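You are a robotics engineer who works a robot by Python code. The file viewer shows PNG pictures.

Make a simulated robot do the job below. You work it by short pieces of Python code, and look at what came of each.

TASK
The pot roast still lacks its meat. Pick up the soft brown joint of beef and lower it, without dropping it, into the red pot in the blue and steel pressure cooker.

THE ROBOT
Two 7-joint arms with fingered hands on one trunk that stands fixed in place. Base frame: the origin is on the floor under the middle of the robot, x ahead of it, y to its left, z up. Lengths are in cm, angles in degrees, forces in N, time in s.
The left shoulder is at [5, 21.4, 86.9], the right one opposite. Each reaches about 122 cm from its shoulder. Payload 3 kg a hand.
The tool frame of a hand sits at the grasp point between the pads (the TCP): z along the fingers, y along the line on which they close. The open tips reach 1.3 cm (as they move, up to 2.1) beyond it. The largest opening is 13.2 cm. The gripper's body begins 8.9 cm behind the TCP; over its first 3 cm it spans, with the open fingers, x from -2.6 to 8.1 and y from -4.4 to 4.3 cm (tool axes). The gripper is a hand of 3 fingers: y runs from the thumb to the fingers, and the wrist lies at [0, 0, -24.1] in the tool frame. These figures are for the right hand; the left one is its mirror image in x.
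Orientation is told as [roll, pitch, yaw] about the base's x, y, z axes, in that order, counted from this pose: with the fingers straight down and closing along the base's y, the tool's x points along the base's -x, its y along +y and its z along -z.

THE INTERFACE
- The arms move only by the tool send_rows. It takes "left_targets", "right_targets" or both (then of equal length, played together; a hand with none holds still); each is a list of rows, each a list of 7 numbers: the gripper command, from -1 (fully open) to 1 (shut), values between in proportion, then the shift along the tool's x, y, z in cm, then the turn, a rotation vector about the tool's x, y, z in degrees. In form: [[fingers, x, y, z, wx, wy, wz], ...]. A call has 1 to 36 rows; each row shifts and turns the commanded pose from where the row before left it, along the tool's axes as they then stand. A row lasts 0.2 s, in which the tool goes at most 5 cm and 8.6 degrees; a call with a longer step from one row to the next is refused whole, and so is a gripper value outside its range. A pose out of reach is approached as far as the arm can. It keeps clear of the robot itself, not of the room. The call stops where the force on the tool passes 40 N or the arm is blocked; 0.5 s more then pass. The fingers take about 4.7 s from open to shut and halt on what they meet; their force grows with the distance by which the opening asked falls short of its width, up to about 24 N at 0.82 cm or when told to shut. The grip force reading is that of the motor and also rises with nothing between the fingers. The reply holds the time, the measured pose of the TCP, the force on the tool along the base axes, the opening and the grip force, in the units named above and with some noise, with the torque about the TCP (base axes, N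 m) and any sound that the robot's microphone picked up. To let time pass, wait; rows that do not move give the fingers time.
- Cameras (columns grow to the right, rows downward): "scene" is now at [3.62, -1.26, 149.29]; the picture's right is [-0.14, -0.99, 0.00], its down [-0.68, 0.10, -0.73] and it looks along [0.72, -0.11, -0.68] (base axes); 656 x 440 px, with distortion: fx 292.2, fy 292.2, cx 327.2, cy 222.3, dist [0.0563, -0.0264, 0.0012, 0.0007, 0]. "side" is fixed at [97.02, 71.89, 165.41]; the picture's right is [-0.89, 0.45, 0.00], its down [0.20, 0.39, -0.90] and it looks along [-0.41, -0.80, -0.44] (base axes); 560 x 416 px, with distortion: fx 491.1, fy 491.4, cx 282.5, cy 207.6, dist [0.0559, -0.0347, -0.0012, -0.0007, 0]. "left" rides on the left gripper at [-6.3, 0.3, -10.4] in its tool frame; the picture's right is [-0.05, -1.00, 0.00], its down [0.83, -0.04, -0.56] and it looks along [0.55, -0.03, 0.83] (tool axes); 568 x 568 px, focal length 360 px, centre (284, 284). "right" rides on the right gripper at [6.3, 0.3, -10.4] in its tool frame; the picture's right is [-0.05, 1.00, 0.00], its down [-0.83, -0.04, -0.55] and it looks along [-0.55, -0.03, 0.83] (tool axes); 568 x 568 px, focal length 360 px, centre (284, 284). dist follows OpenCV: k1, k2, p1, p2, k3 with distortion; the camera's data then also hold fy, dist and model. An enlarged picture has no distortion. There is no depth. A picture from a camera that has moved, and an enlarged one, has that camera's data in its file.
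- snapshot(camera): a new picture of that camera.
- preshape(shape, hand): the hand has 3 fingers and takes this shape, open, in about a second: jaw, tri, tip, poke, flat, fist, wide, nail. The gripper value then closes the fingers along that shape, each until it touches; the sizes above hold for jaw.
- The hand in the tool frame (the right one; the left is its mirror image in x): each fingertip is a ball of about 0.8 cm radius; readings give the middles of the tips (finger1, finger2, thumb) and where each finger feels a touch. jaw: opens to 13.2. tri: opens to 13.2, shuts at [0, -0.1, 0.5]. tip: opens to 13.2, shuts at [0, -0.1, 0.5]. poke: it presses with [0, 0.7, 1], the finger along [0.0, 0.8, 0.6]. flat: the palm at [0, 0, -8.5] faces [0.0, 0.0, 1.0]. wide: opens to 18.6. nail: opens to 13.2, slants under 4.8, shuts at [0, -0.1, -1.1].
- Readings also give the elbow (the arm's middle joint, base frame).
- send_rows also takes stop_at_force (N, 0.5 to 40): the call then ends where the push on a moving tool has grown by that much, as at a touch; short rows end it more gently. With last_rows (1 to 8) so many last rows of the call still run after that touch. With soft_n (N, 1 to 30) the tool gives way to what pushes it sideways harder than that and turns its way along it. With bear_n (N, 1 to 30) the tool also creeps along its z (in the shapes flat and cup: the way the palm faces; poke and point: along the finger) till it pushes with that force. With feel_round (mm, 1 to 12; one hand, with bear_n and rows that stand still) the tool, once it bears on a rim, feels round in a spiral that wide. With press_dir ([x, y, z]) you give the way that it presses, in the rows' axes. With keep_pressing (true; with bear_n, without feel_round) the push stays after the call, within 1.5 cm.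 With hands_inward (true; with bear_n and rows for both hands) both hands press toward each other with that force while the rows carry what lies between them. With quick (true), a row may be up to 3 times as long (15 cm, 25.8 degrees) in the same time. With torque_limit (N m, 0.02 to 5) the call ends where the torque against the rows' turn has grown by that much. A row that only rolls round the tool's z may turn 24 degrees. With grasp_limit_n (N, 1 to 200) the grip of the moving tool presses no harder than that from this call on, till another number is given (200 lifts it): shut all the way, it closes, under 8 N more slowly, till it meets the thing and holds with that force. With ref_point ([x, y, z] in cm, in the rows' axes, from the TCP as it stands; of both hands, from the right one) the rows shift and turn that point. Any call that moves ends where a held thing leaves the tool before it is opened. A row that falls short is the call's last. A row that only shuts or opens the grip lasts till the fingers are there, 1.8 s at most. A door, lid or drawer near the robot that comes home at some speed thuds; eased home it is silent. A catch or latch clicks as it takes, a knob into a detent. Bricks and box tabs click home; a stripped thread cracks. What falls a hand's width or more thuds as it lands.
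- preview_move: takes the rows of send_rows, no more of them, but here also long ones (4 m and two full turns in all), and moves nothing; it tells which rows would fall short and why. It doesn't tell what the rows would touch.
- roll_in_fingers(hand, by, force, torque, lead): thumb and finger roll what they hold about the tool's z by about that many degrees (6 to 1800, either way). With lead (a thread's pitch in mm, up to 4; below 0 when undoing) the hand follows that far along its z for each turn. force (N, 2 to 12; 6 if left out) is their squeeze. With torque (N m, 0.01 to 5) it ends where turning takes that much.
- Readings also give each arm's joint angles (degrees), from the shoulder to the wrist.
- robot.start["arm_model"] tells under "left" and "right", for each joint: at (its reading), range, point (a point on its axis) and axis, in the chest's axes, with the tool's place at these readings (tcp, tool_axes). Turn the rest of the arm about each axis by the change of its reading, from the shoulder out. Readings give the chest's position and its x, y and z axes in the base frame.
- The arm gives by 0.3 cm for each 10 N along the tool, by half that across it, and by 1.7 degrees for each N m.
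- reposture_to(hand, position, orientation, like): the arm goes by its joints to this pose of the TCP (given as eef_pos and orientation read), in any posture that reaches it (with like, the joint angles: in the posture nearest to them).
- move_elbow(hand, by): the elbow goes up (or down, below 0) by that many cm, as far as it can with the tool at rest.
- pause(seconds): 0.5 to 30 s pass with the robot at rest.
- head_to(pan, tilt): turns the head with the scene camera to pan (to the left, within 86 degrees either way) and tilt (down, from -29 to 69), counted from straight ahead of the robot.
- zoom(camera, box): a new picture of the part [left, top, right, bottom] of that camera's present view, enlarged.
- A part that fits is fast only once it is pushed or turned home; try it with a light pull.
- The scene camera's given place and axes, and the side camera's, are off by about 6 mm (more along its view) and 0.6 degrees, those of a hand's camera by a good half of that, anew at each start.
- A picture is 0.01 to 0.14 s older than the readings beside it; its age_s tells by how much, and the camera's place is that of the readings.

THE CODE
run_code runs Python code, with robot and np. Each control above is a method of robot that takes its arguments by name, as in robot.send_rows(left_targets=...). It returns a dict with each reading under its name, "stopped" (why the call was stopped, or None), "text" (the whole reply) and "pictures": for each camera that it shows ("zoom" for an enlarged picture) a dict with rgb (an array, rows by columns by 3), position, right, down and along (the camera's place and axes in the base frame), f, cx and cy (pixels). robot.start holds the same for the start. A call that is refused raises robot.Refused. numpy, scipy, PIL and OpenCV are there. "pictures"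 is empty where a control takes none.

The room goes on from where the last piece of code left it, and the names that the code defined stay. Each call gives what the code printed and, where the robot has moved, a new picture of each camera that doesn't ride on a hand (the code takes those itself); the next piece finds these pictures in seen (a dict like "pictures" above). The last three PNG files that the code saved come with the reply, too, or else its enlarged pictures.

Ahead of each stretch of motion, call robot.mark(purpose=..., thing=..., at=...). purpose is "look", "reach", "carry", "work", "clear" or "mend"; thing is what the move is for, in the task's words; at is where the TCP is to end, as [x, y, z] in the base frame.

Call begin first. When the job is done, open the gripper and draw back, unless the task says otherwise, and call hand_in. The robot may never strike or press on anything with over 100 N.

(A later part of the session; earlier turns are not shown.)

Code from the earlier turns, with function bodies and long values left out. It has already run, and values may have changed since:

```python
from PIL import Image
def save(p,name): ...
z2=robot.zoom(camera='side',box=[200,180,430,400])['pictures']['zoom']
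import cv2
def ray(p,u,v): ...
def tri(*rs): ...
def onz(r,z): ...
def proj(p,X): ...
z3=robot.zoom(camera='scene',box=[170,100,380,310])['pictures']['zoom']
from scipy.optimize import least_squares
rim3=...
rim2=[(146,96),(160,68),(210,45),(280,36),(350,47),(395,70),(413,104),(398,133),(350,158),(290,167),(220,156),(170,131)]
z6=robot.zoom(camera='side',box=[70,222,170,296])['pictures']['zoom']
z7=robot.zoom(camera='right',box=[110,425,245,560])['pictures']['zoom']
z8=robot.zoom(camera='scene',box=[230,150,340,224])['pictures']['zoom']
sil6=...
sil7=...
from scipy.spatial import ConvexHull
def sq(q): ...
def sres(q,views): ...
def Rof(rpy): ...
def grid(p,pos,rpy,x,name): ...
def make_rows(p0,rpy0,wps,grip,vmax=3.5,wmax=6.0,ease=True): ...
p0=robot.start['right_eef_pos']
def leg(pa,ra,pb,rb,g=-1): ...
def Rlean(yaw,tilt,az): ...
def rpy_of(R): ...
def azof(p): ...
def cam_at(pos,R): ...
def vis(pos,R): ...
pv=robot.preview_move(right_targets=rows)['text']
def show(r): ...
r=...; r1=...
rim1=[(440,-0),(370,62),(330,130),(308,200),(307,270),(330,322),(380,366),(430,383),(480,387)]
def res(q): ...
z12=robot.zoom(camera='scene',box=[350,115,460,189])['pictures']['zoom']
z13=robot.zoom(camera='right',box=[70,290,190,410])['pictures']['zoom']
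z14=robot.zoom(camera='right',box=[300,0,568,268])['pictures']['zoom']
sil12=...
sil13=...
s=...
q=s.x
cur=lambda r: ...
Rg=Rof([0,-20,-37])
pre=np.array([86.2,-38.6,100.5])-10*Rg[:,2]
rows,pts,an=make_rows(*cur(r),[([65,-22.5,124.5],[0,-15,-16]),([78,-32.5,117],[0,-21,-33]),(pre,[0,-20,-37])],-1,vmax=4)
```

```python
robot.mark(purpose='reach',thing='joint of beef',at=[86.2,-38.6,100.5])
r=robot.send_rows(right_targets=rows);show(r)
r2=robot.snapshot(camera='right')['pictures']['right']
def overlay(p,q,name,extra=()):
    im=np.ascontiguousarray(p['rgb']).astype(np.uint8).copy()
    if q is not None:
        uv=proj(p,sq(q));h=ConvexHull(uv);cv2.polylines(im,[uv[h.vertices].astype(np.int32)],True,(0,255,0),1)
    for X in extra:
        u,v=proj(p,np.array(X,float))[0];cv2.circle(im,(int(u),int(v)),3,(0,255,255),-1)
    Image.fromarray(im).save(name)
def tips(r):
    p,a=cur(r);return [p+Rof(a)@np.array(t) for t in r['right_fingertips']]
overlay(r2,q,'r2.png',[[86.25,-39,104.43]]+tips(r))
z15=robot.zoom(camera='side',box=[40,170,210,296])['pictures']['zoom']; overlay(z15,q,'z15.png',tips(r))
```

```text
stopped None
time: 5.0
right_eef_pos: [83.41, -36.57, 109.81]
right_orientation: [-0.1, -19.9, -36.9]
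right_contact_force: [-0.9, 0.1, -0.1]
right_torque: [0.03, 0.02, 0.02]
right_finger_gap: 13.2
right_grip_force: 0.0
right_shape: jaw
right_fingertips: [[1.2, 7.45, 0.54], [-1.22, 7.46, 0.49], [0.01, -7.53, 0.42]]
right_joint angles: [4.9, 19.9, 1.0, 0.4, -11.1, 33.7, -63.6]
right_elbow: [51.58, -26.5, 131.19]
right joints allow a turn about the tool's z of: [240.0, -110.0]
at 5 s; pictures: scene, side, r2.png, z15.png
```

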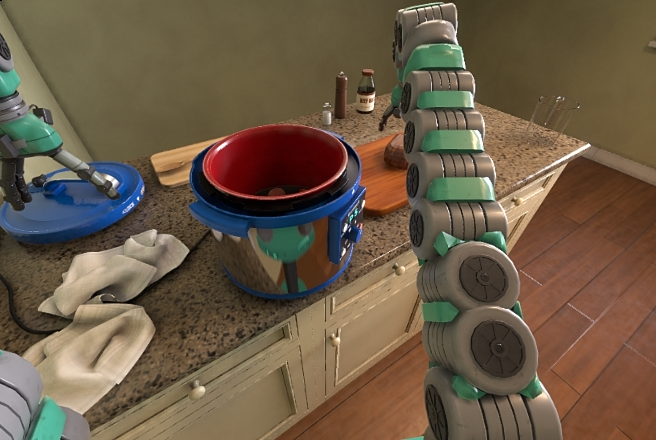

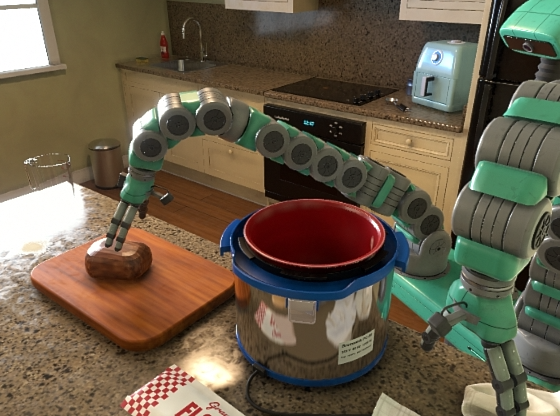

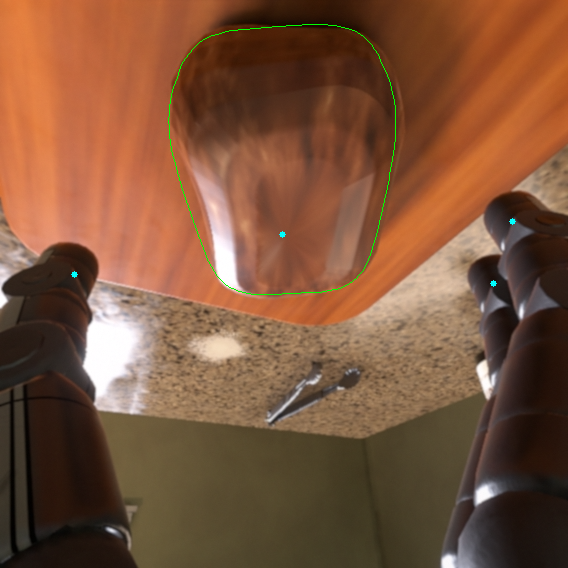

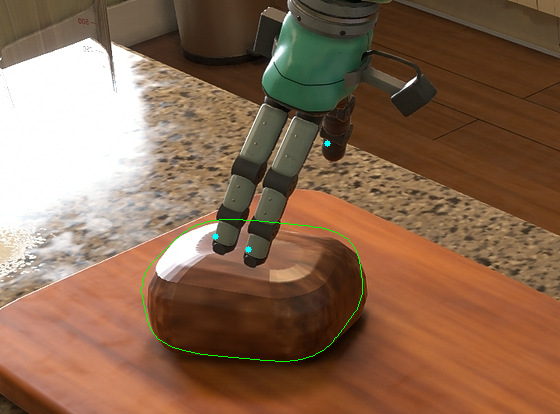

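```python
GP=np.array([86.4,-38.45,100.4]);GA=[0,-16.5,-37]
rows,pts,an=make_rows(*cur(r),[(GP,GA)],-1,vmax=1.8)
pv=robot.preview_move(right_targets=rows)['text'];print(pv)
if 'fall short' not in pv:
    robot.mark(purpose='reach',thing='joint of beef',at=list(map(float,GP)))
    r=robot.send_rows(right_targets=rows);show(r)
    r3=robot.snapshot(camera='right')['pictures']['right'];overlay(r3,None,'r3.png',tips(r))
    z15=robot.zoom(camera='side',box=[50,200,190,304])['pictures']['zoom']; overlay(z15,None,'z15.png')
```

```text
every row is in reach
right fingertips at the last pose, as now bent (base frame): [[90.1, -31.8, 99.5], [91.9, -33.2, 100.2], [82.0, -44.4, 99.9]]
stopped None
time: 6.9
right_eef_pos: [86.35, -38.34, 100.28]
right_orientation: [-0.1, -16.6, -37.1]
right_contact_force: [0.7, 0.6, 0.7]
right_torque: [0.0, 0.03, -0.05]
right_finger_gap: 13.2
right_grip_force: 0.0
right_shape: jaw
right_fingertips: [[1.2, 7.45, 0.54], [-1.22, 7.46, 0.49], [0.01, -7.53, 0.42]]
right_joint angles: [5.7, 23.7, 1.7, -1.6, -9.1, 33.5, -64.7]
right_elbow: [55.53, -28.51, 123.44]
right joints allow a turn about the tool's z of: [240.0, -110.0]
at 7 s; pictures: scene, side, r3.png, z15.png
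```

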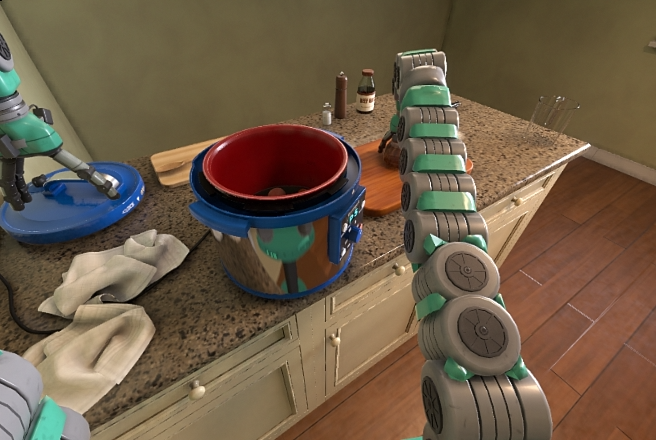

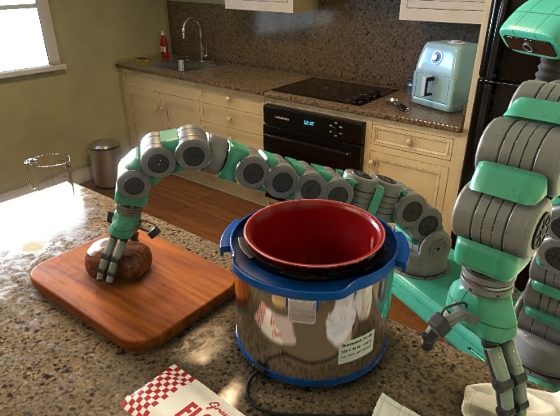

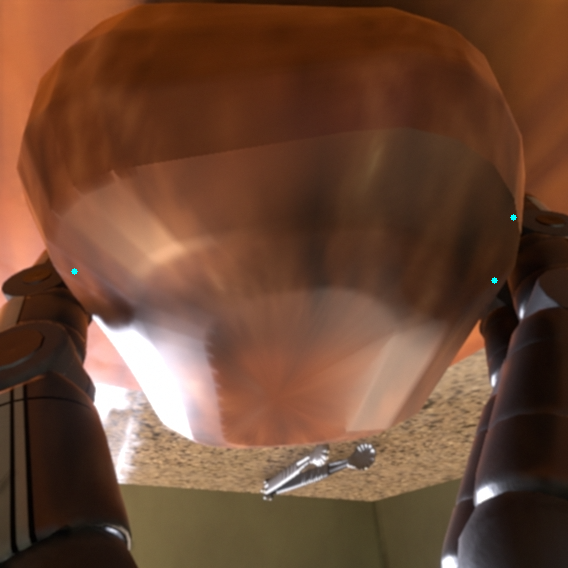

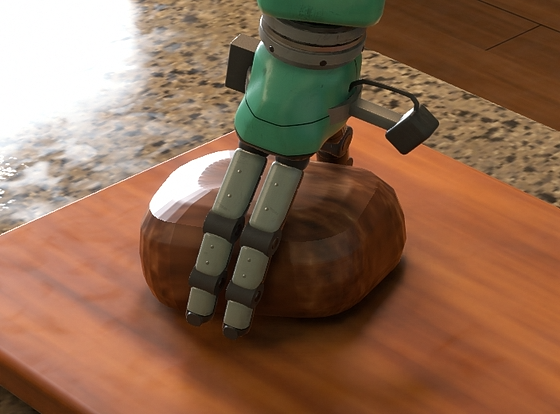

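```python
robot.mark(purpose='reach',thing='joint of beef',at=list(map(float,GP)))
r=robot.send_rows(right_targets=[[1,0,0,0,0,0,0]]*2);show(r)
r4=robot.snapshot(camera='right')['pictures']['right'];overlay(r4,None,'r4.png',tips(r))
z15=robot.zoom(camera='side',box=[50,200,190,304])['pictures']['zoom']; overlay(z15,None,'z15.png')
```

```text
stopped None
time: 10.0
right_eef_pos: [86.22, -38.47, 100.42]
right_orientation: [-0.1, -16.5, -37.1]
right_contact_force: [-0.2, 0.9, -0.6]
right_mean force: [0.67, 0.88, -0.01]
right_torque: [0.01, -0.04, 0.01]
right_finger_gap: 7.36
right_grip_force: 24.2
right_shape: jaw
right_fingertips: [[1.21, 4.44, 0.48], [-1.19, 4.74, 0.58], [0.02, -4.37, 0.42]]
right_joint angles: [5.7, 23.6, 1.7, -1.5, -9.0, 33.4, -64.7]
right_elbow: [55.7, -28.19, 123.25]
right joints allow a turn about the tool's z of: [240.0, -110.0]
at 10 s; pictures: scene, side, r4.png, z15.png
```

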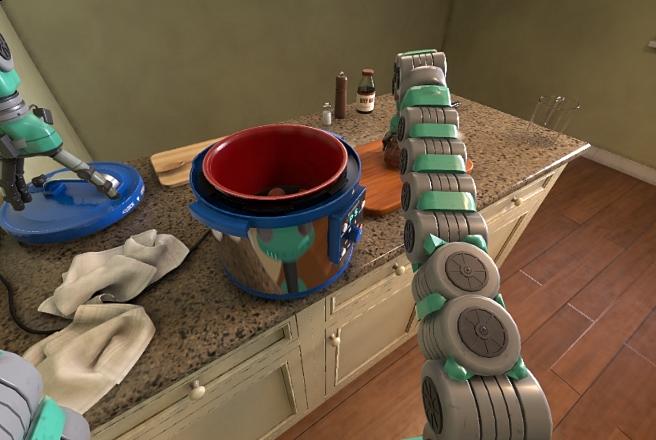

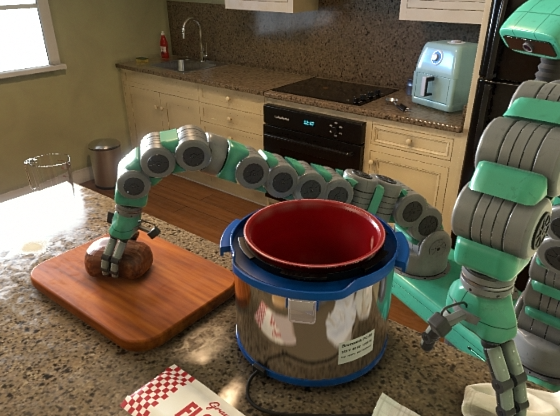

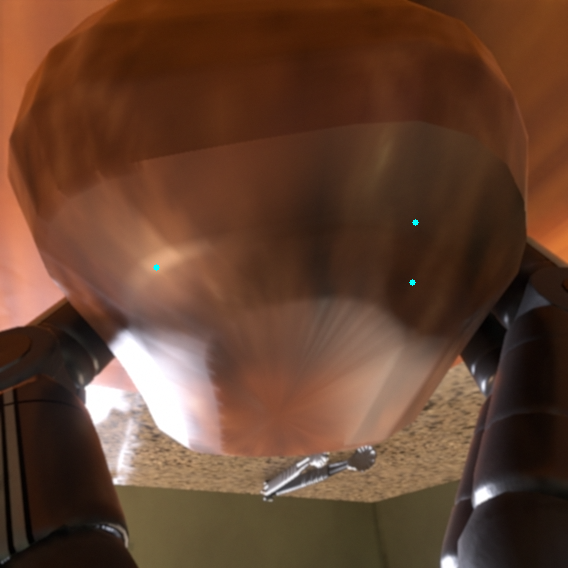

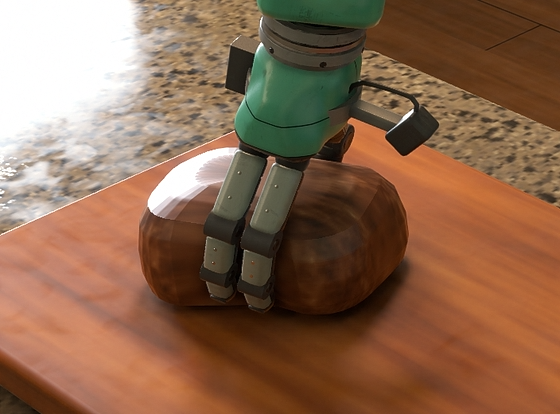

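```python
WP=[([84.0,-36.6,108],[0,-20,-37]),([78.5,-30.5,119.5],[0,-21,-33]),([69.5,-20,126.8],[0,-20,-27]),([54.0,-1.5,127],[0,-14,-15])]
rows,pts,an=make_rows(*cur(r),WP,1,vmax=3.0)
for p,a in zip(pts,an): print(np.round(p,1),np.round(a),'r',round(np.hypot(p[0]-54.3,p[1]-1),1))
pv=robot.preview_move(right_targets=rows)['text'];print(pv)
rows,pts,an=make_rows(*cur(r),WP[:1],1,vmax=1.8)
pv=robot.preview_move(right_targets=rows)['text'];print(pv)
if 'fall short' not in pv:
    robot.mark(purpose='carry',thing='joint of beef',at=[54,-1.5,106])
    r=robot.send_rows(right_targets=rows);show(r)
    r5=robot.snapshot(camera='right')['pictures']['right'];overlay(r5,None,'r5.png',tips(r))
    z15=robot.zoom(camera='side',box=[50,180,210,299])['pictures']['zoom']; overlay(z15,None,'z15.png')
```

```text
[ 86.2 -38.5 100.4] [ -0. -16. -37.] r 50.8
[ 85.8 -38.2 101.8] [ -0. -17. -37.] r 50.3
[ 85.1 -37.5 104.6] [ -0. -19. -37.] r 49.3
[ 84.2 -36.8 107.3] [ -0. -20. -37.] r 48.2
[ 83.3 -35.9 110. ] [  0. -20. -37.] r 46.9
[ 82.3 -34.8 112.6] [  0. -21. -36.] r 45.5
[ 81.2 -33.6 115. ] [  0. -21. -35.] r 43.8
[ 79.9 -32.1 117.3] [  0. -21. -34.] r 41.9
[ 78.5 -30.6 119.4] [  0. -21. -33.] r 39.8
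[ 77.  -28.8 121.3] [  0. -21. -32.] r 37.5
[ 75.4 -26.9 123. ] [  0. -21. -31.] r 35.0
[ 73.7 -24.9 124.4] [  0. -21. -30.] r 32.4
[ 71.9 -22.9 125.6] [  0. -20. -29.] r 29.7
[ 70.1 -20.7 126.5] [  0. -20. -27.] r 26.9
[ 68.3 -18.5 127.2] [  0. -20. -26.] r 24.0
[ 66.4 -16.3 127.7] [  0. -19. -25.] r 21.1
[ 64.5 -14.1 127.9] [  0. -19. -23.] r 18.2
[ 62.6 -11.8 128. ] [  0. -18. -22.] r 15.3
[ 60.7  -9.5 127.9] [  0. -17. -21.] r 12.3
[ 58.8  -7.3 127.7] [  0. -16. -19.] r 9.4
[ 56.9  -5.  127.5] [  0. -16. -17.] r 6.5
[ 55.   -2.7 127.2] [  0. -15. -16.] r 3.7
[ 54.   -1.5 127. ] [  0. -14. -15.] r 2.5
every row is in reach
right fingertips at the last pose, as now bent (base frame): [[54.1, 3.0, 126.1], [56.4, 2.7, 126.6], [52.9, -5.8, 126.4]]
every row is in reach
right fingertips at the last pose, as now bent (base frame): [[86.0, -32.4, 107.0], [88.0, -33.5, 107.8], [81.6, -40.1, 107.5]]
stopped None
time: 11.7
right_eef_pos: [84.0, -36.55, 107.94]
right_orientation: [0.3, -20.1, -37.1]
right_contact_force: [-0.4, -0.3, -9.9]
right_torque: [0.07, 0.01, 0.01]
right_finger_gap: 6.32
right_grip_force: 24.2
right_shape: jaw
right_fingertips: [[1.25, 3.9, 0.54], [-1.24, 4.09, 0.62], [0.08, -4.06, 0.31]]
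right_joint angles: [5.2, 19.6, 0.8, 1.8, -10.6, 32.0, -62.5]
right_elbow: [51.49, -26.68, 130.8]
right joints allow a turn about the tool's z of: [240.0, -110.0]
at 12 s; pictures: scene, side, r5.png, z15.png
```

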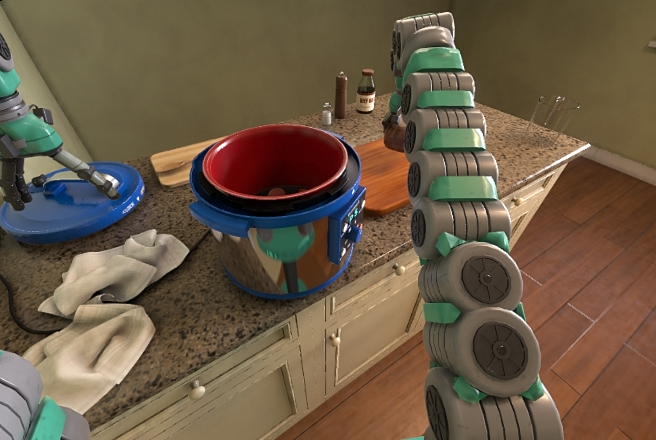

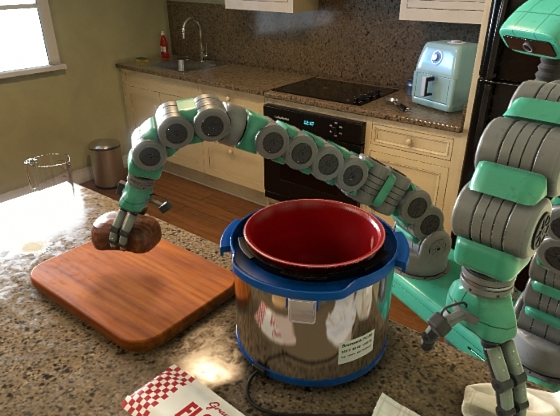

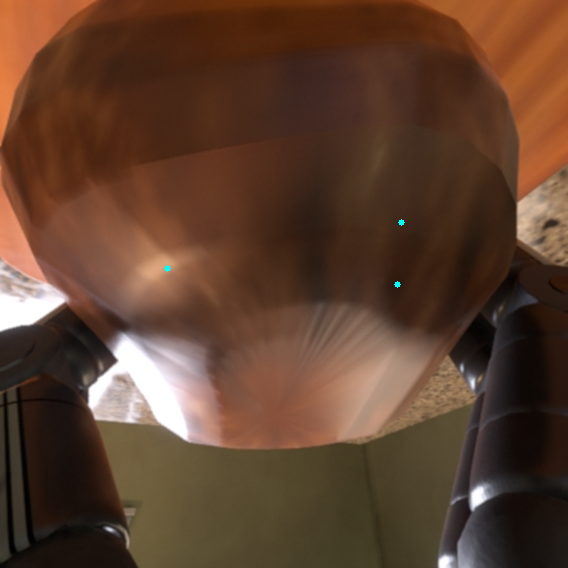

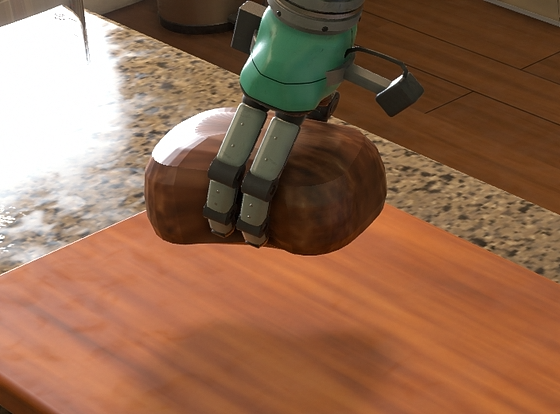

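```python
PC=np.array([54.35,1.0])
veg=[((62.9,3.0),2.1),((58.3,6.8),2.2),((53.8,8.8),2.3),((62.3,-3.7),1.1),((47.9,7.2),1.2)]
th=np.linspace(0,2*np.pi,120);f=lambda x,e:np.sign(x)*np.abs(x)**e
foot=np.c_[7.7*f(np.cos(th),.5),5.3*f(np.sin(th),.5)-.2]
def clear(x,y,yaw,tilt=12,gap=11.6):
    C,S=np.cos(np.radians(yaw)),np.sin(np.radians(yaw));F=foot@np.array([[C,S],[-S,C]])+[x,y]
    R=Rof([0,-tilt,yaw]);P=np.array([x,y,105.8])
    T=np.array([P+R@t for t in ([1.2,gap/2+.8,.5],[-1.2,gap/2+.8,.5],[0,-gap/2-.9,.4])])
    Cm=np.array([P+R@t for t in ([8.4,1.8,-12],[8.4,-1.3,-12])])
    return dict(beef_veg=min(np.linalg.norm(F-c,axis=1).min()-rr for c,rr in veg),beef_wall=11.8-np.linalg.norm(F-PC,axis=1).max(),
      fing_veg=min(np.linalg.norm(T-np.r_[c,104.3],axis=1).min()-rr-.8 for c,rr in veg),fing_wall=11.8-1.0-np.linalg.norm(T[:,:2]-PC,axis=1).max(),cam_wall=12.1-np.linalg.norm(Cm[:,:2]-PC,axis=1).max())
best=[]
for yaw in range(-70,71,10):
    b=max(((min(c['beef_veg']+.6,c['beef_wall'],c['fing_veg']+.6,c['fing_wall'],c['cam_wall']-.3),x,y,c) for x in np.arange(51,57,.25) for y in np.arange(-3,2,.25) for c in [clear(x,y,yaw)]),key=lambda t:t[0])
    print(yaw,round(b[0],2),b[1],b[2],{k:round(float(v),1) for k,v in b[3].items()})
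```

```text
-70 0.84 54.0 -1.75 {'beef_veg': 0.3, 'beef_wall': 0.8, 'fing_veg': 0.6, 'fing_wall': 2.4, 'cam_wall': 3.5}
-60 0.97 52.5 -1.5 {'beef_veg': 0.4, 'beef_wall': 1.0, 'fing_veg': 1.2, 'fing_wall': 1.2, 'cam_wall': 1.8}
-50 1.13 52.75 -1.5 {'beef_veg': 0.8, 'beef_wall': 1.2, 'fing_veg': 0.5, 'fing_wall': 1.2, 'cam_wall': 1.4}
-40 0.95 53.0 -1.75 {'beef_veg': 0.4, 'beef_wall': 1.3, 'fing_veg': 0.5, 'fing_wall': 1.1, 'cam_wall': 1.2}
-30 0.72 53.5 -1.25 {'beef_veg': 0.1, 'beef_wall': 1.9, 'fing_veg': 0.1, 'fing_wall': 1.7, 'cam_wall': 1.1}
-20 0.6 53.75 -1.5 {'beef_veg': 0.0, 'beef_wall': 1.9, 'fing_veg': 0.0, 'fing_wall': 1.5, 'cam_wall': 1.0}
-10 0.5 54.0 -1.5 {'beef_veg': -0.1, 'beef_wall': 2.0, 'fing_veg': 0.0, 'fing_wall': 1.6, 'cam_wall': 0.8}
0 0.3 55.25 -2.75 {'beef_veg': -0.3, 'beef_wall': 0.6, 'fing_veg': 0.7, 'fing_wall': 0.3, 'cam_wall': 1.1}
10 0.08 55.25 -2.75 {'beef_veg': -0.5, 'beef_wall': 1.0, 'fing_veg': 1.3, 'fing_wall': 0.2, 'cam_wall': 0.4}
20 -0.11 55.0 -1.75 {'beef_veg': -0.7, 'beef_wall': 1.7, 'fing_veg': 1.0, 'fing_wall': 1.3, 'cam_wall': 0.3}
30 -0.23 55.0 -1.5 {'beef_veg': -0.8, 'beef_wall': 1.6, 'fing_veg': 1.2, 'fing_wall': 1.6, 'cam_wall': 0.1}
40 -0.13 56.5 1.0 {'beef_veg': -0.7, 'beef_wall': 1.5, 'fing_veg': -0.7, 'fing_wall': 2.5, 'cam_wall': 2.6}
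50 0.01 56.75 1.25 {'beef_veg': -0.6, 'beef_wall': 1.3, 'fing_veg': -0.5, 'fing_wall': 2.2, 'cam_wall': 2.6}
60 -0.4 56.75 0.25 {'beef_veg': -1.0, 'beef_wall': 1.7, 'fing_veg': -0.6, 'fing_wall': 1.6, 'cam_wall': 1.3}
70 -0.74 54.0 1.75 {'beef_veg': -1.3, 'beef_wall': 3.0, 'fing_veg': 0.4, 'fing_wall': 3.4, 'cam_wall': 1.7}
at 12 s; pictures: none, as the robot has not moved
```

```python
TOP=([53.4,-1.2,126.5],list(rpy_of(Rlean(-45,13,-12))));print(TOP)
WP=[([78.5,-30.5,119.5],[2,-21,-37]),([69.5,-20,126.6],list(rpy_of(Rlean(-40,20,-15)))),TOP]
rows,pts,an=make_rows(*cur(r),WP,1,vmax=3.0)
for p,a in zip(pts,an): print(np.round(p,1),np.round(a),'r',round(np.hypot(p[0]-54.3,p[1]-1),1))
rows2,_,_=make_rows(*TOP,[([53.1,-1.4,117],[0,-12,-45]),([53.1,-1.4,104],[0,-12,-45])],1,vmax=3)
print(len(rows),len(rows2))
pv=robot.preview_move(right_targets=rows+rows2)['text'];print(pv)
```

```text
([53.4, -1.2, 126.5], [np.float64(7.1667494714820394), np.float64(-10.874583650111385), np.float64(-45.683046565767214)])
[ 84.  -36.6 107.9] [  0. -20. -37.] r 47.9
[ 83.5 -36.  109.2] [  0. -20. -37.] r 47.2
[ 82.5 -34.9 111.7] [  1. -21. -37.] r 45.7
[ 81.5 -33.8 114.2] [  1. -21. -37.] r 44.1
[ 80.3 -32.6 116.5] [  1. -21. -37.] r 42.5
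[ 79.1 -31.2 118.6] [  2. -21. -37.] r 40.6
[ 77.7 -29.6 120.6] [  2. -21. -37.] r 38.5
[ 76.2 -27.8 122.3] [  4. -21. -38.] r 36.2
[ 74.6 -25.9 123.7] [  5. -20. -39.] r 33.7
[ 72.8 -23.9 124.9] [  7. -19. -40.] r 31.1
[ 71.1 -21.8 125.9] [  8. -19. -41.] r 28.3
[ 69.3 -19.7 126.7] [  9. -18. -41.] r 25.5
[ 67.4 -17.6 127.2] [  9. -17. -42.] r 22.7
[ 65.6 -15.4 127.5] [  9. -17. -43.] r 19.9
[ 63.7 -13.2 127.7] [  9. -16. -43.] r 17.1
[ 61.9 -11.1 127.7] [  9. -15. -44.] r 14.2
[ 60.   -8.9 127.5] [  8. -14. -44.] r 11.4
[ 58.1  -6.7 127.3] [  8. -13. -45.] r 8.6
[ 56.2  -4.5 127. ] [  8. -12. -45.] r 5.8
[ 54.3  -2.3 126.7] [  7. -11. -46.] r 3.3
[ 53.4  -1.2 126.5] [  7. -11. -46.] r 2.4
20 9
every row is in reach
right fingertips at the last pose, as now bent (base frame): [[55.1, 2.1, 103.2], [56.9, 0.5, 103.6], [50.3, -4.4, 103.6]]
at 12 s; pictures: scene, side
```

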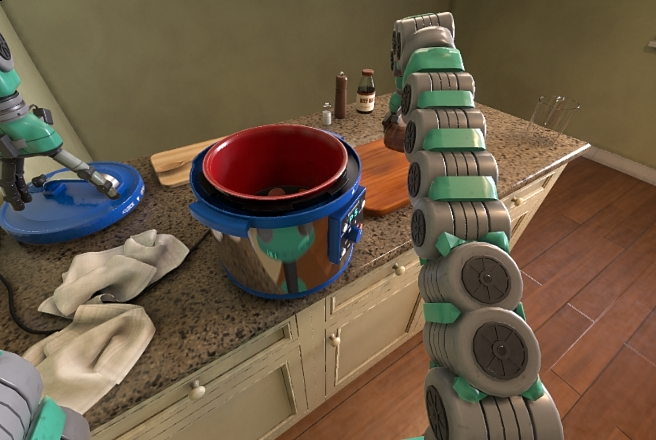

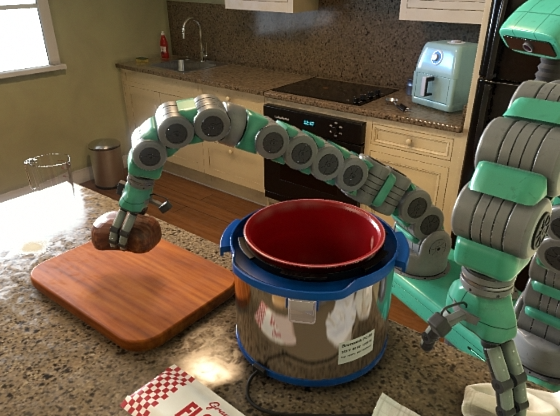

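```python
robot.mark(purpose='carry',thing='joint of beef',at=[53.1,-1.4,106])
r=robot.send_rows(right_targets=rows);show(r)
r6=robot.snapshot(camera='right')['pictures']['right'];overlay(r6,None,'r6.png',tips(r))
z16=robot.zoom(camera='side',box=[200,110,430,290])['pictures']['zoom']; overlay(z16,None,'z16.png',tips(r))
z17=robot.zoom(camera='scene',box=[170,50,400,220])['pictures']['zoom']; overlay(z17,None,'z17.png',tips(r))
```

```text
stopped None
time: 16.2
right_eef_pos: [53.3, -1.24, 126.4]
right_orientation: [7.1, -11.1, -45.6]
right_contact_force: [0.0, 1.3, -10.3]
right_torque: [0.07, 0.01, -0.02]
right_finger_gap: 6.19
right_grip_force: 24.7
right_shape: jaw
right_fingertips: [[1.19, 3.79, 0.56], [-1.22, 3.99, 0.47], [-0.04, -3.94, 0.3]]
right_joint angles: [-13.2, 5.1, -6.9, 11.2, 7.0, 36.0, -24.1]
right_elbow: [24.14, -9.05, 149.31]
right joints allow a turn about the tool's z of: [200.0, -150.0]
at 16 s; pictures: scene, side, r6.png, z16.png, z17.png
```

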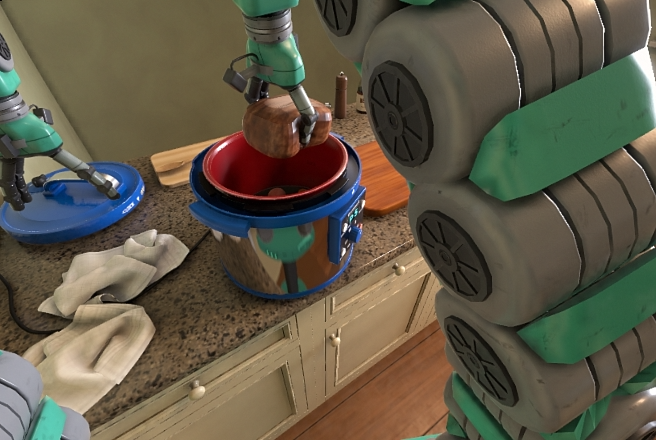

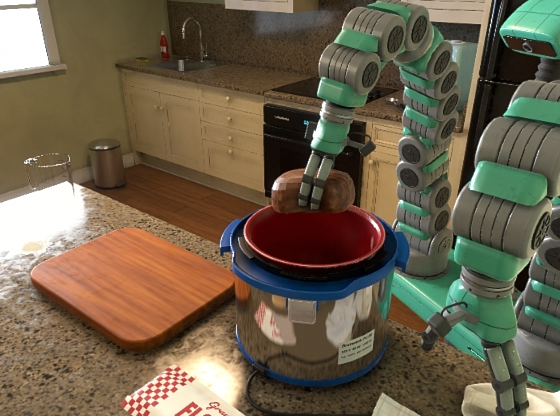

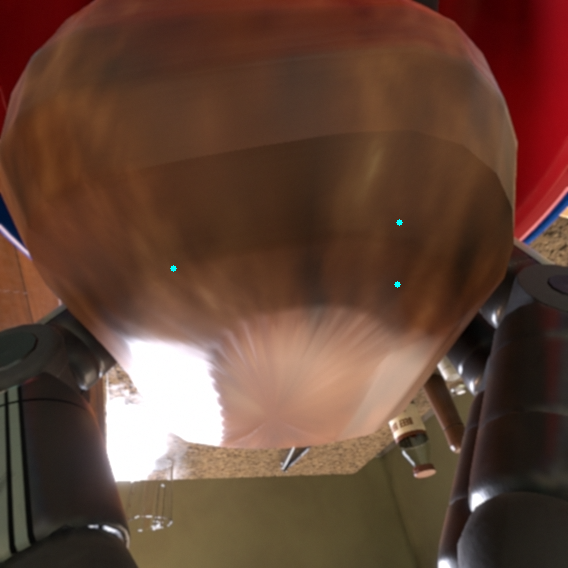

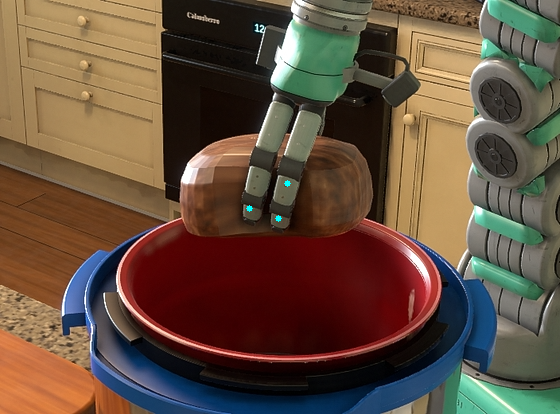

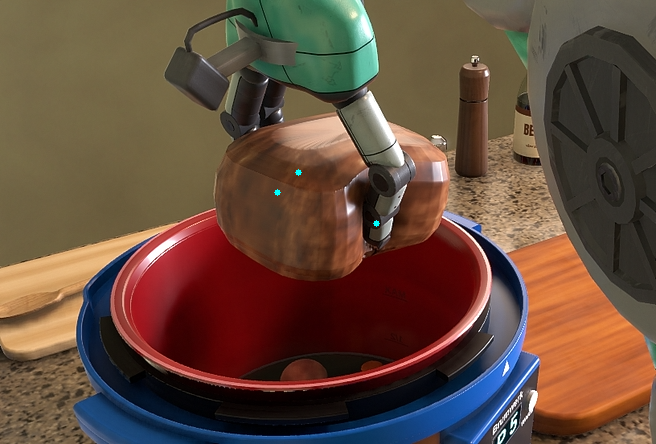

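```python
P,A=cur(r);R=Rof(A)
for nm,a,b in (('cam housing',(402,88),(195,78)),('cable',(403,60),(195,29))):
    X,e=tri(ray(z16,*a),ray(z17,*b));print(nm,np.round(R.T@(X-P),1),e)
sil16=[(181,190),(187,162),(215,140),(245,135),(325,137),(355,148),(369,172),(372,195),(362,222),(335,235),(300,237),(205,235),(186,225)]
sil17=[(215,195),(222,160),(240,140),(290,122),(330,113),(405,126),(445,153),(448,185),(438,228),(410,244),(345,276),(315,279),(265,267),(228,238)]
s=least_squares(sres,[53.3,-1.2,127,7.4,5.3,3.7,-45,.55,.5],args=([(z16,sil16),(z17,sil17)],),diff_step=1e-4)
print(np.round(s.x,2),s.cost,'centre in tool',np.round(R.T@(s.x[:3]-P),2))
for x,y,yaw in ((53.1,-1.4,-45),(53.2,-1.3,-46),(53.3,-1.5,-45)):
    print({k:round(float(v),1) for k,v in clear(x,y,yaw,12).items()})
```

```text
cam housing [  7.3   0.6 -11.6] [0.01, 0.01]
cable [  6.7   0.4 -13.8] [0.1, 0.1]
[ 53.27  -1.69 126.99   7.76   6.84   2.54 -31.68   0.34   0.79] 0.7949482734099915 centre in tool [-0.41 -0.27 -0.56]
{'beef_veg': 0.5, 'beef_wall': 1.5, 'fing_veg': 0.2, 'fing_wall': 1.5, 'cam_wall': 1.5}
{'beef_veg': 0.4, 'beef_wall': 1.5, 'fing_veg': 0.1, 'fing_wall': 1.6, 'cam_wall': 1.6}
{'beef_veg': 0.3, 'beef_wall': 1.4, 'fing_veg': 0.2, 'fing_wall': 1.5, 'cam_wall': 1.7}
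at 16 s; pictures: none, as the robot has not moved
```

```python
PA=[0,-11.5,-45]
rows,pts,an=make_rows(*cur(r),[([53.2,-1.3,117],PA),([53.15,-1.35,110],PA)],1,vmax=2.2)
pv=robot.preview_move(right_targets=rows)['text'];print(pv)
if 'fall short' not in pv:
    robot.mark(purpose='carry',thing='joint of beef',at=[53.15,-1.35,106])
    r=robot.send_rows(right_targets=rows);show(r)
    r7=robot.snapshot(camera='right')['pictures']['right'];overlay(r7,None,'r7.png')
    z16=robot.zoom(camera='side',box=[200,130,430,310])['pictures']['zoom']; overlay(z16,None,'z16.png')
    z17=robot.zoom(camera='scene',box=[170,70,400,230])['pictures']['zoom']; overlay(z17,None,'z17.png')
```

```text
every row is in reach
right fingertips at the last pose, as now bent (base frame): [[55.2, 2.2, 109.3], [57.0, 0.6, 109.8], [50.5, -4.2, 109.7]]
stopped None
time: 18.4
right_eef_pos: [53.21, -1.4, 109.93]
right_orientation: [0.2, -11.3, -44.7]
right_contact_force: [-0.5, -0.7, -10.4]
right_torque: [0.07, 0.0, 0.03]
right_finger_gap: 6.15
right_grip_force: 24.0
right_shape: jaw
right_fingertips: [[1.19, 3.79, 0.56], [-1.22, 3.99, 0.47], [-0.03, -4.0, 0.47]]
right_joint angles: [-16.4, 4.9, -9.8, 19.2, 8.7, 27.7, -23.7]
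right_elbow: [26.09, -5.23, 143.95]
right joints allow a turn about the tool's z of: [210.0, -170.0]
at 18 s; pictures: scene, side, r7.png, z16.png, z17.png
```

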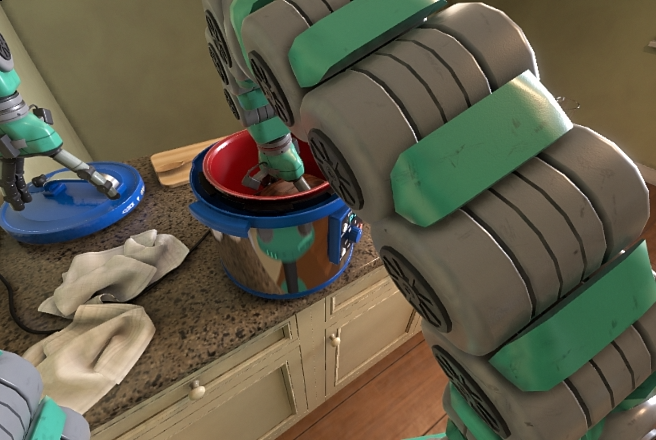

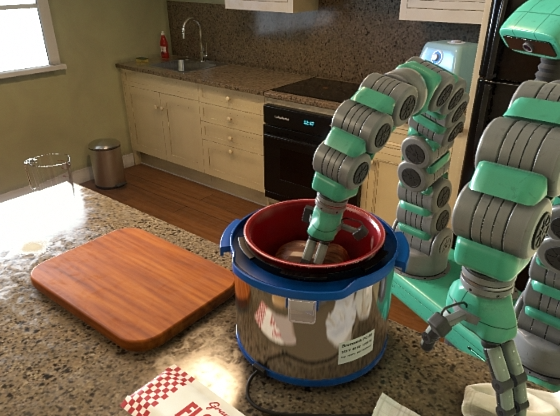

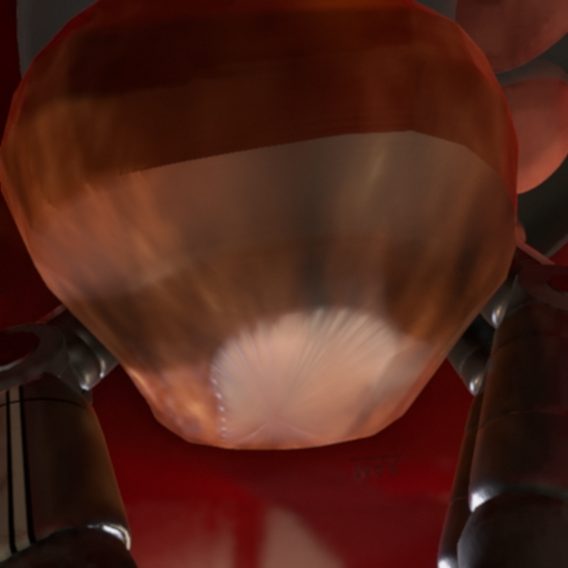

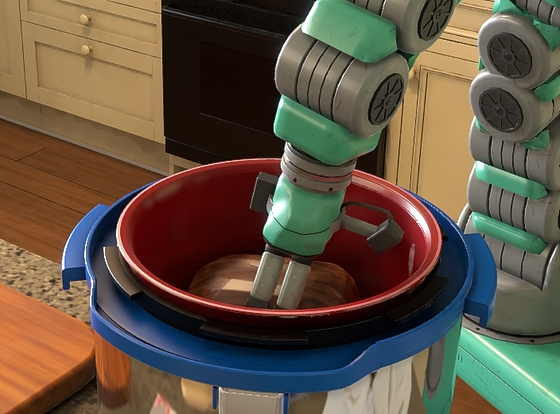

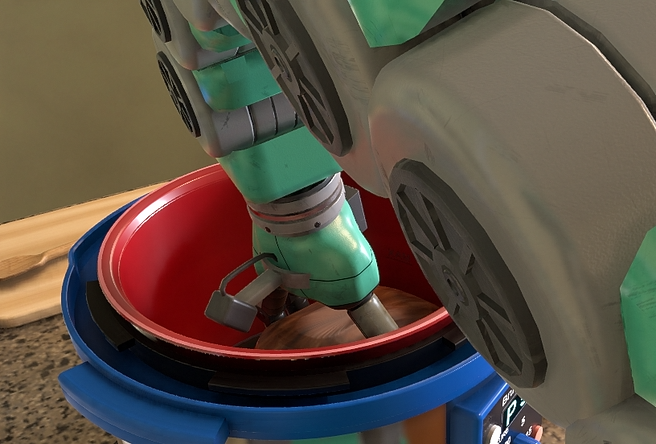

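```python
P,A=cur(r);R=Rof(A)
d=R.T@np.array([0,0,-0.5])
robot.mark(purpose='carry',thing='joint of beef',at=[53.15,-1.35,105.5])
r=robot.send_rows(right_targets=[[1,*map(float,d),0,0,0]]*15,stop_at_force=8);show(r)
r8=robot.snapshot(camera='right')['pictures']['right'];Image.fromarray((255*(r8['rgb']/255.)**0.65).astype(np.uint8)).save('r8.png')
z16=robot.zoom(camera='side',box=[200,130,430,310])['pictures']['zoom']; overlay(z16,None,'z16.png')
z17=robot.zoom(camera='scene',box=[170,70,400,230])['pictures']['zoom']; overlay(z17,None,'z17.png')
```

```text
stopped stopped in row 13 (right hand): the force on the tool changed by as much as was asked; the commanded pose now lies on the row's line, as far along as the tool got
time: 21.4
right_eef_pos: [53.25, -1.28, 104.88]
right_orientation: [0.2, -11.4, -44.7]
right_contact_force: [-0.6, 1.0, -3.6]
right_torque: [0.0, 0.01, 0.0]
right_finger_gap: 6.01
right_grip_force: 24.0
right_shape: jaw
right_fingertips: [[1.17, 3.66, 0.5], [-1.22, 3.99, 0.47], [0.03, -3.94, 0.37]]
right_joint angles: [-17.8, 5.1, -10.2, 21.5, 9.5, 24.5, -23.4]
right_elbow: [26.94, -4.37, 142.25]
right joints allow a turn about the tool's z of: [210.0, -170.0]
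stopped in row 13 (right hand): the force on the tool changed by as much as was asked; the commanded pose now lies on the row's line, as far along as the tool got
at 21 s; pictures: scene, side, r8.png, z16.png, z17.png
```

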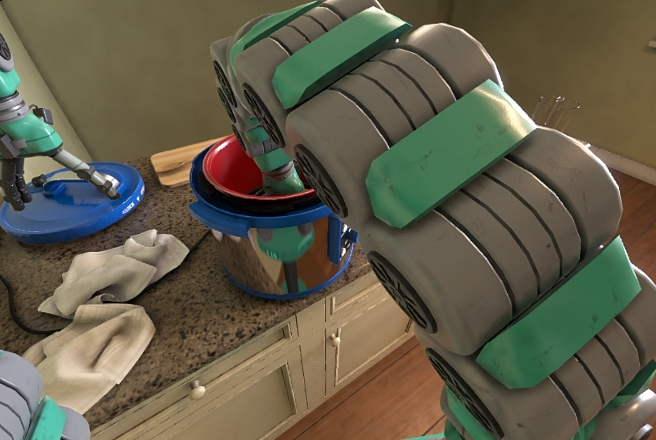

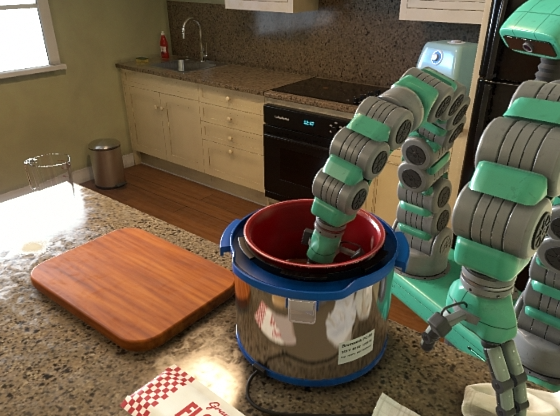

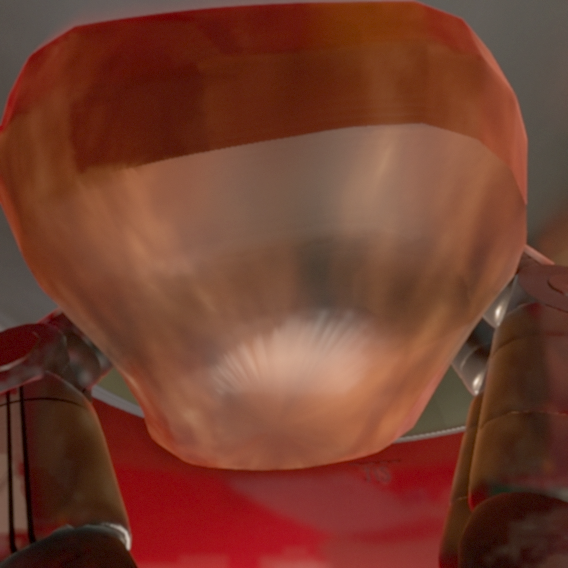

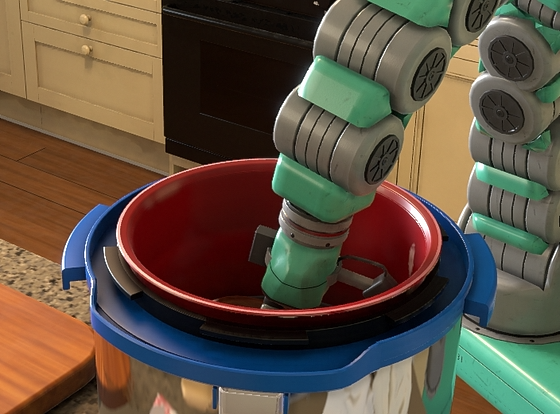

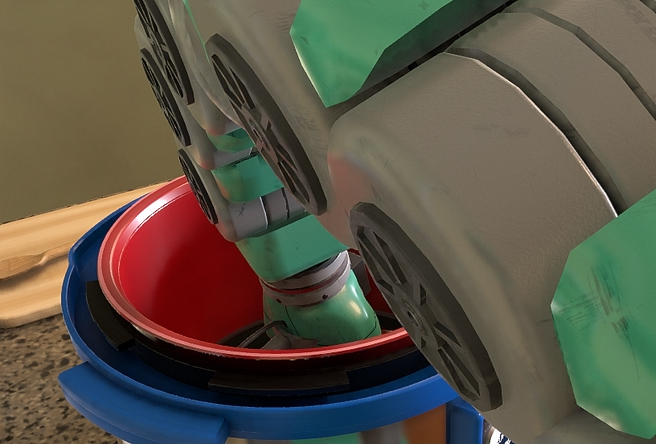

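```python
P,A=cur(r);R=Rof(A)
d=R.T@np.array([0,0,-0.35])
robot.mark(purpose='clear',thing='joint of beef',at=[53.1,-1.45,104.5])
r=robot.send_rows(right_targets=[[1,*map(float,d),0,0,0],[-0.74,0,0,0,0,0,0],[-0.74,0,-0.25,0,0,0,0]]);show(r)
r8=robot.snapshot(camera='right')['pictures']['right'];Image.fromarray((255*(r8['rgb']/255.)**0.65).astype(np.uint8)).save('r8.png')
```

```text
stopped None
time: 23.1
right_eef_pos: [53.14, -1.48, 104.48]
right_orientation: [0.3, -11.3, -44.7]
right_contact_force: [0.5, -0.4, 0.3]
right_torque: [0.03, 0.03, 0.0]
right_finger_gap: 11.59
right_grip_force: 0.1
right_shape: jaw
right_fingertips: [[1.18, 6.68, 0.49], [-1.19, 6.61, 0.49], [-0.05, -6.66, 0.39]]
right_joint angles: [-18.0, 5.0, -10.2, 21.7, 9.5, 24.2, -23.5]
right_elbow: [26.81, -4.56, 142.06]
right joints allow a turn about the tool's z of: [210.0, -170.0]
at 23 s; pictures: scene, side, r8.png
```

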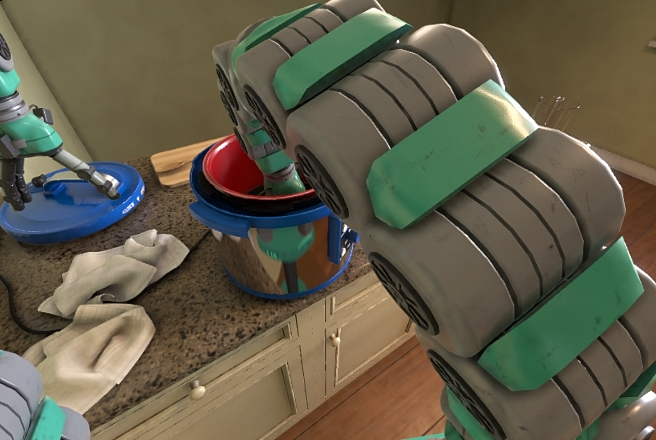

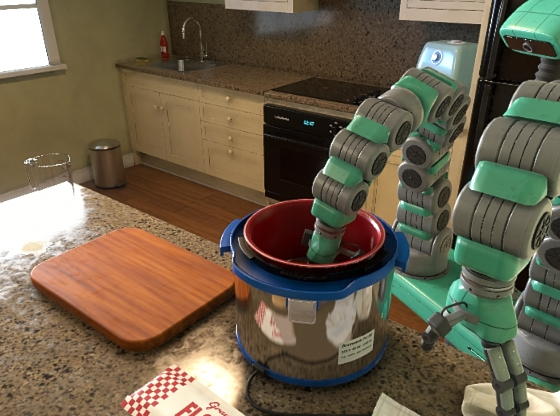

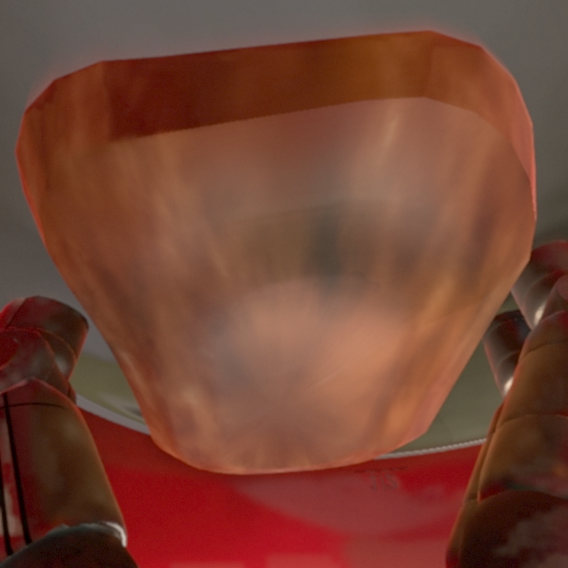

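```python
END=([48.5,-2.5,131.5],list(rpy_of(Rlean(-45,15,-5))))
rows,pts,an=make_rows(*cur(r),[([53.2,-1.4,111],[0,-11.3,-45]),([53.2,-1.2,118],[1.5,-11,-45]),([52.3,-1.3,125],[6,-11,-45.5]),END],-0.74,vmax=2.8)
for i,row in enumerate(rows):
    if pts[i][2]>121: row[0]=-1.0
for p,a,row in zip(pts[1:],an[1:],rows):
    R=Rof(a);c=p+R@[8.8,0.6,-12];t=p+R@[0,-7.6 if row[0]>-1 else -8.4,.4]
    print(np.round(p,1),row[0],'cam',round(np.linalg.norm(c[:2]-PC),1),round(c[2],1),'thumb',round(np.linalg.norm(t[:2]-PC),1),round(t[2],1))
pv=robot.preview_move(right_targets=rows)['text'];print(pv)
if 'fall short' not in pv:
    robot.mark(purpose='clear',thing='joint of beef',at=END[0])
    r=robot.send_rows(right_targets=rows);show(r)
    r9=robot.snapshot(camera='right')['pictures']['right'];Image.fromarray((255*(r9['rgb']/255.)**0.75).astype(np.uint8)).save('r9.png')
    z17=robot.zoom(camera='scene',box=[170,100,380,310])['pictures']['zoom']; overlay(z17,None,'z17.png')
    z16=robot.zoom(camera='side',box=[200,180,430,400])['pictures']['zoom']; overlay(z16,None,'z16.png')
```

```text
[ 53.2  -1.5 105.8] -0.74 cam 10.3 115.8 thumb 10.2 105.4
[ 53.2  -1.4 108.3] -0.74 cam 10.3 118.4 thumb 10.2 107.9
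[ 53.2  -1.4 110.9] -0.74 cam 10.3 120.9 thumb 10.2 110.5
[ 53.2  -1.3 113.4] -0.74 cam 10.3 123.5 thumb 10.1 113.0
[ 53.2  -1.3 116. ] -0.74 cam 10.3 126.1 thumb 10.0 115.5
[ 53.2  -1.2 118.6] -0.74 cam 10.4 128.7 thumb 10.0 118.0
[ 53.   -1.2 121.2] -0.74 cam 10.6 131.3 thumb 10.0 120.4
[ 52.7  -1.2 123.7] -1.0 cam 11.0 133.8 thumb 11.1 122.6
[ 51.9  -1.4 126.1] -1.0 cam 11.7 136.2 thumb 11.8 124.8
[ 50.7  -1.8 128.3] -1.0 cam 12.8 138.4 thumb 12.8 126.8
[ 49.3  -2.3 130.5] -1.0 cam 14.2 140.4 thumb 14.2 128.7
[ 48.5  -2.5 131.5] -1.0 cam 14.9 141.4 thumb 14.9 129.7
every row is in reach
right fingertips at the last pose, as now bent (base frame): [[52.3, 3.1, 131.7], [54.0, 1.4, 132.2], [44.0, -7.1, 129.9]]
stopped None
time: 26.4
right_eef_pos: [48.47, -2.33, 131.32]
right_orientation: [9.6, -11.8, -46.1]
right_contact_force: [-0.3, -0.2, 0.5]
right_torque: [0.05, 0.04, -0.04]
right_finger_gap: 13.14
right_grip_force: 0.1
right_shape: jaw
right_fingertips: [[1.17, 7.46, 0.45], [-1.2, 7.36, 0.52], [-0.01, -7.53, 0.44]]
right_joint angles: [-14.1, 3.1, -6.3, 10.9, 6.8, 37.6, -23.7]
right_elbow: [19.36, -10.52, 151.44]
right joints allow a turn about the tool's z of: [200.0, -160.0]
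at 27 s; pictures: scene, side, r9.png, z17.png, z16.png
```

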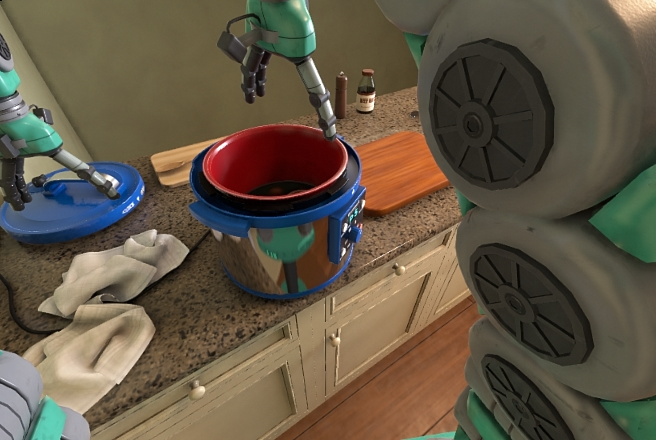

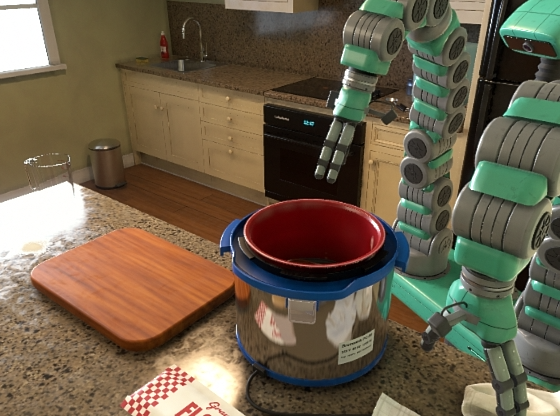

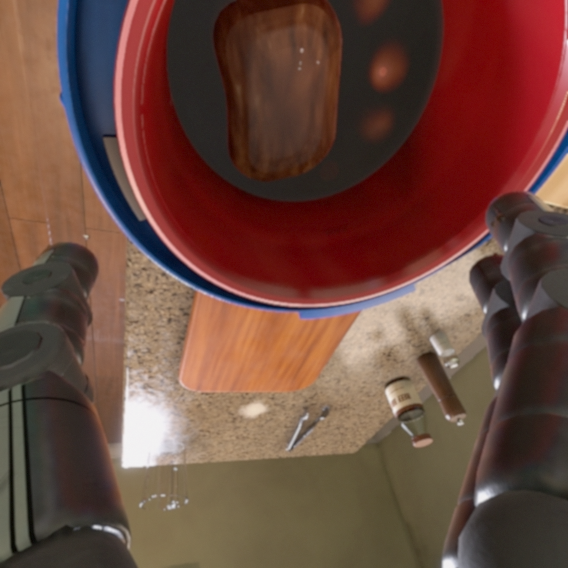

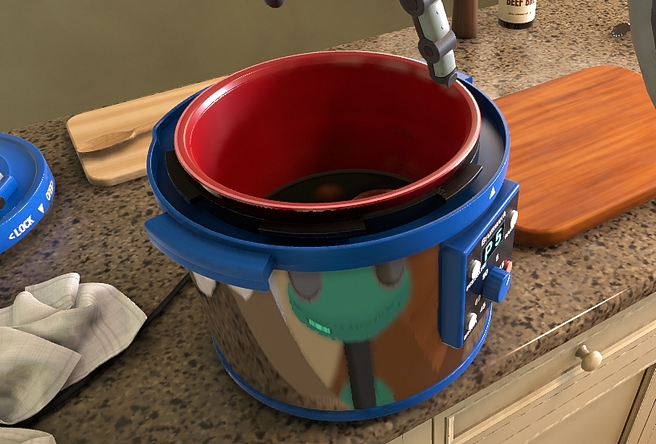

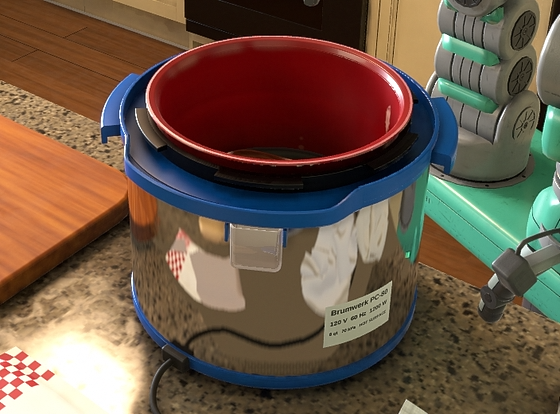

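Request:
hand_in()

```text
Handed in.
```

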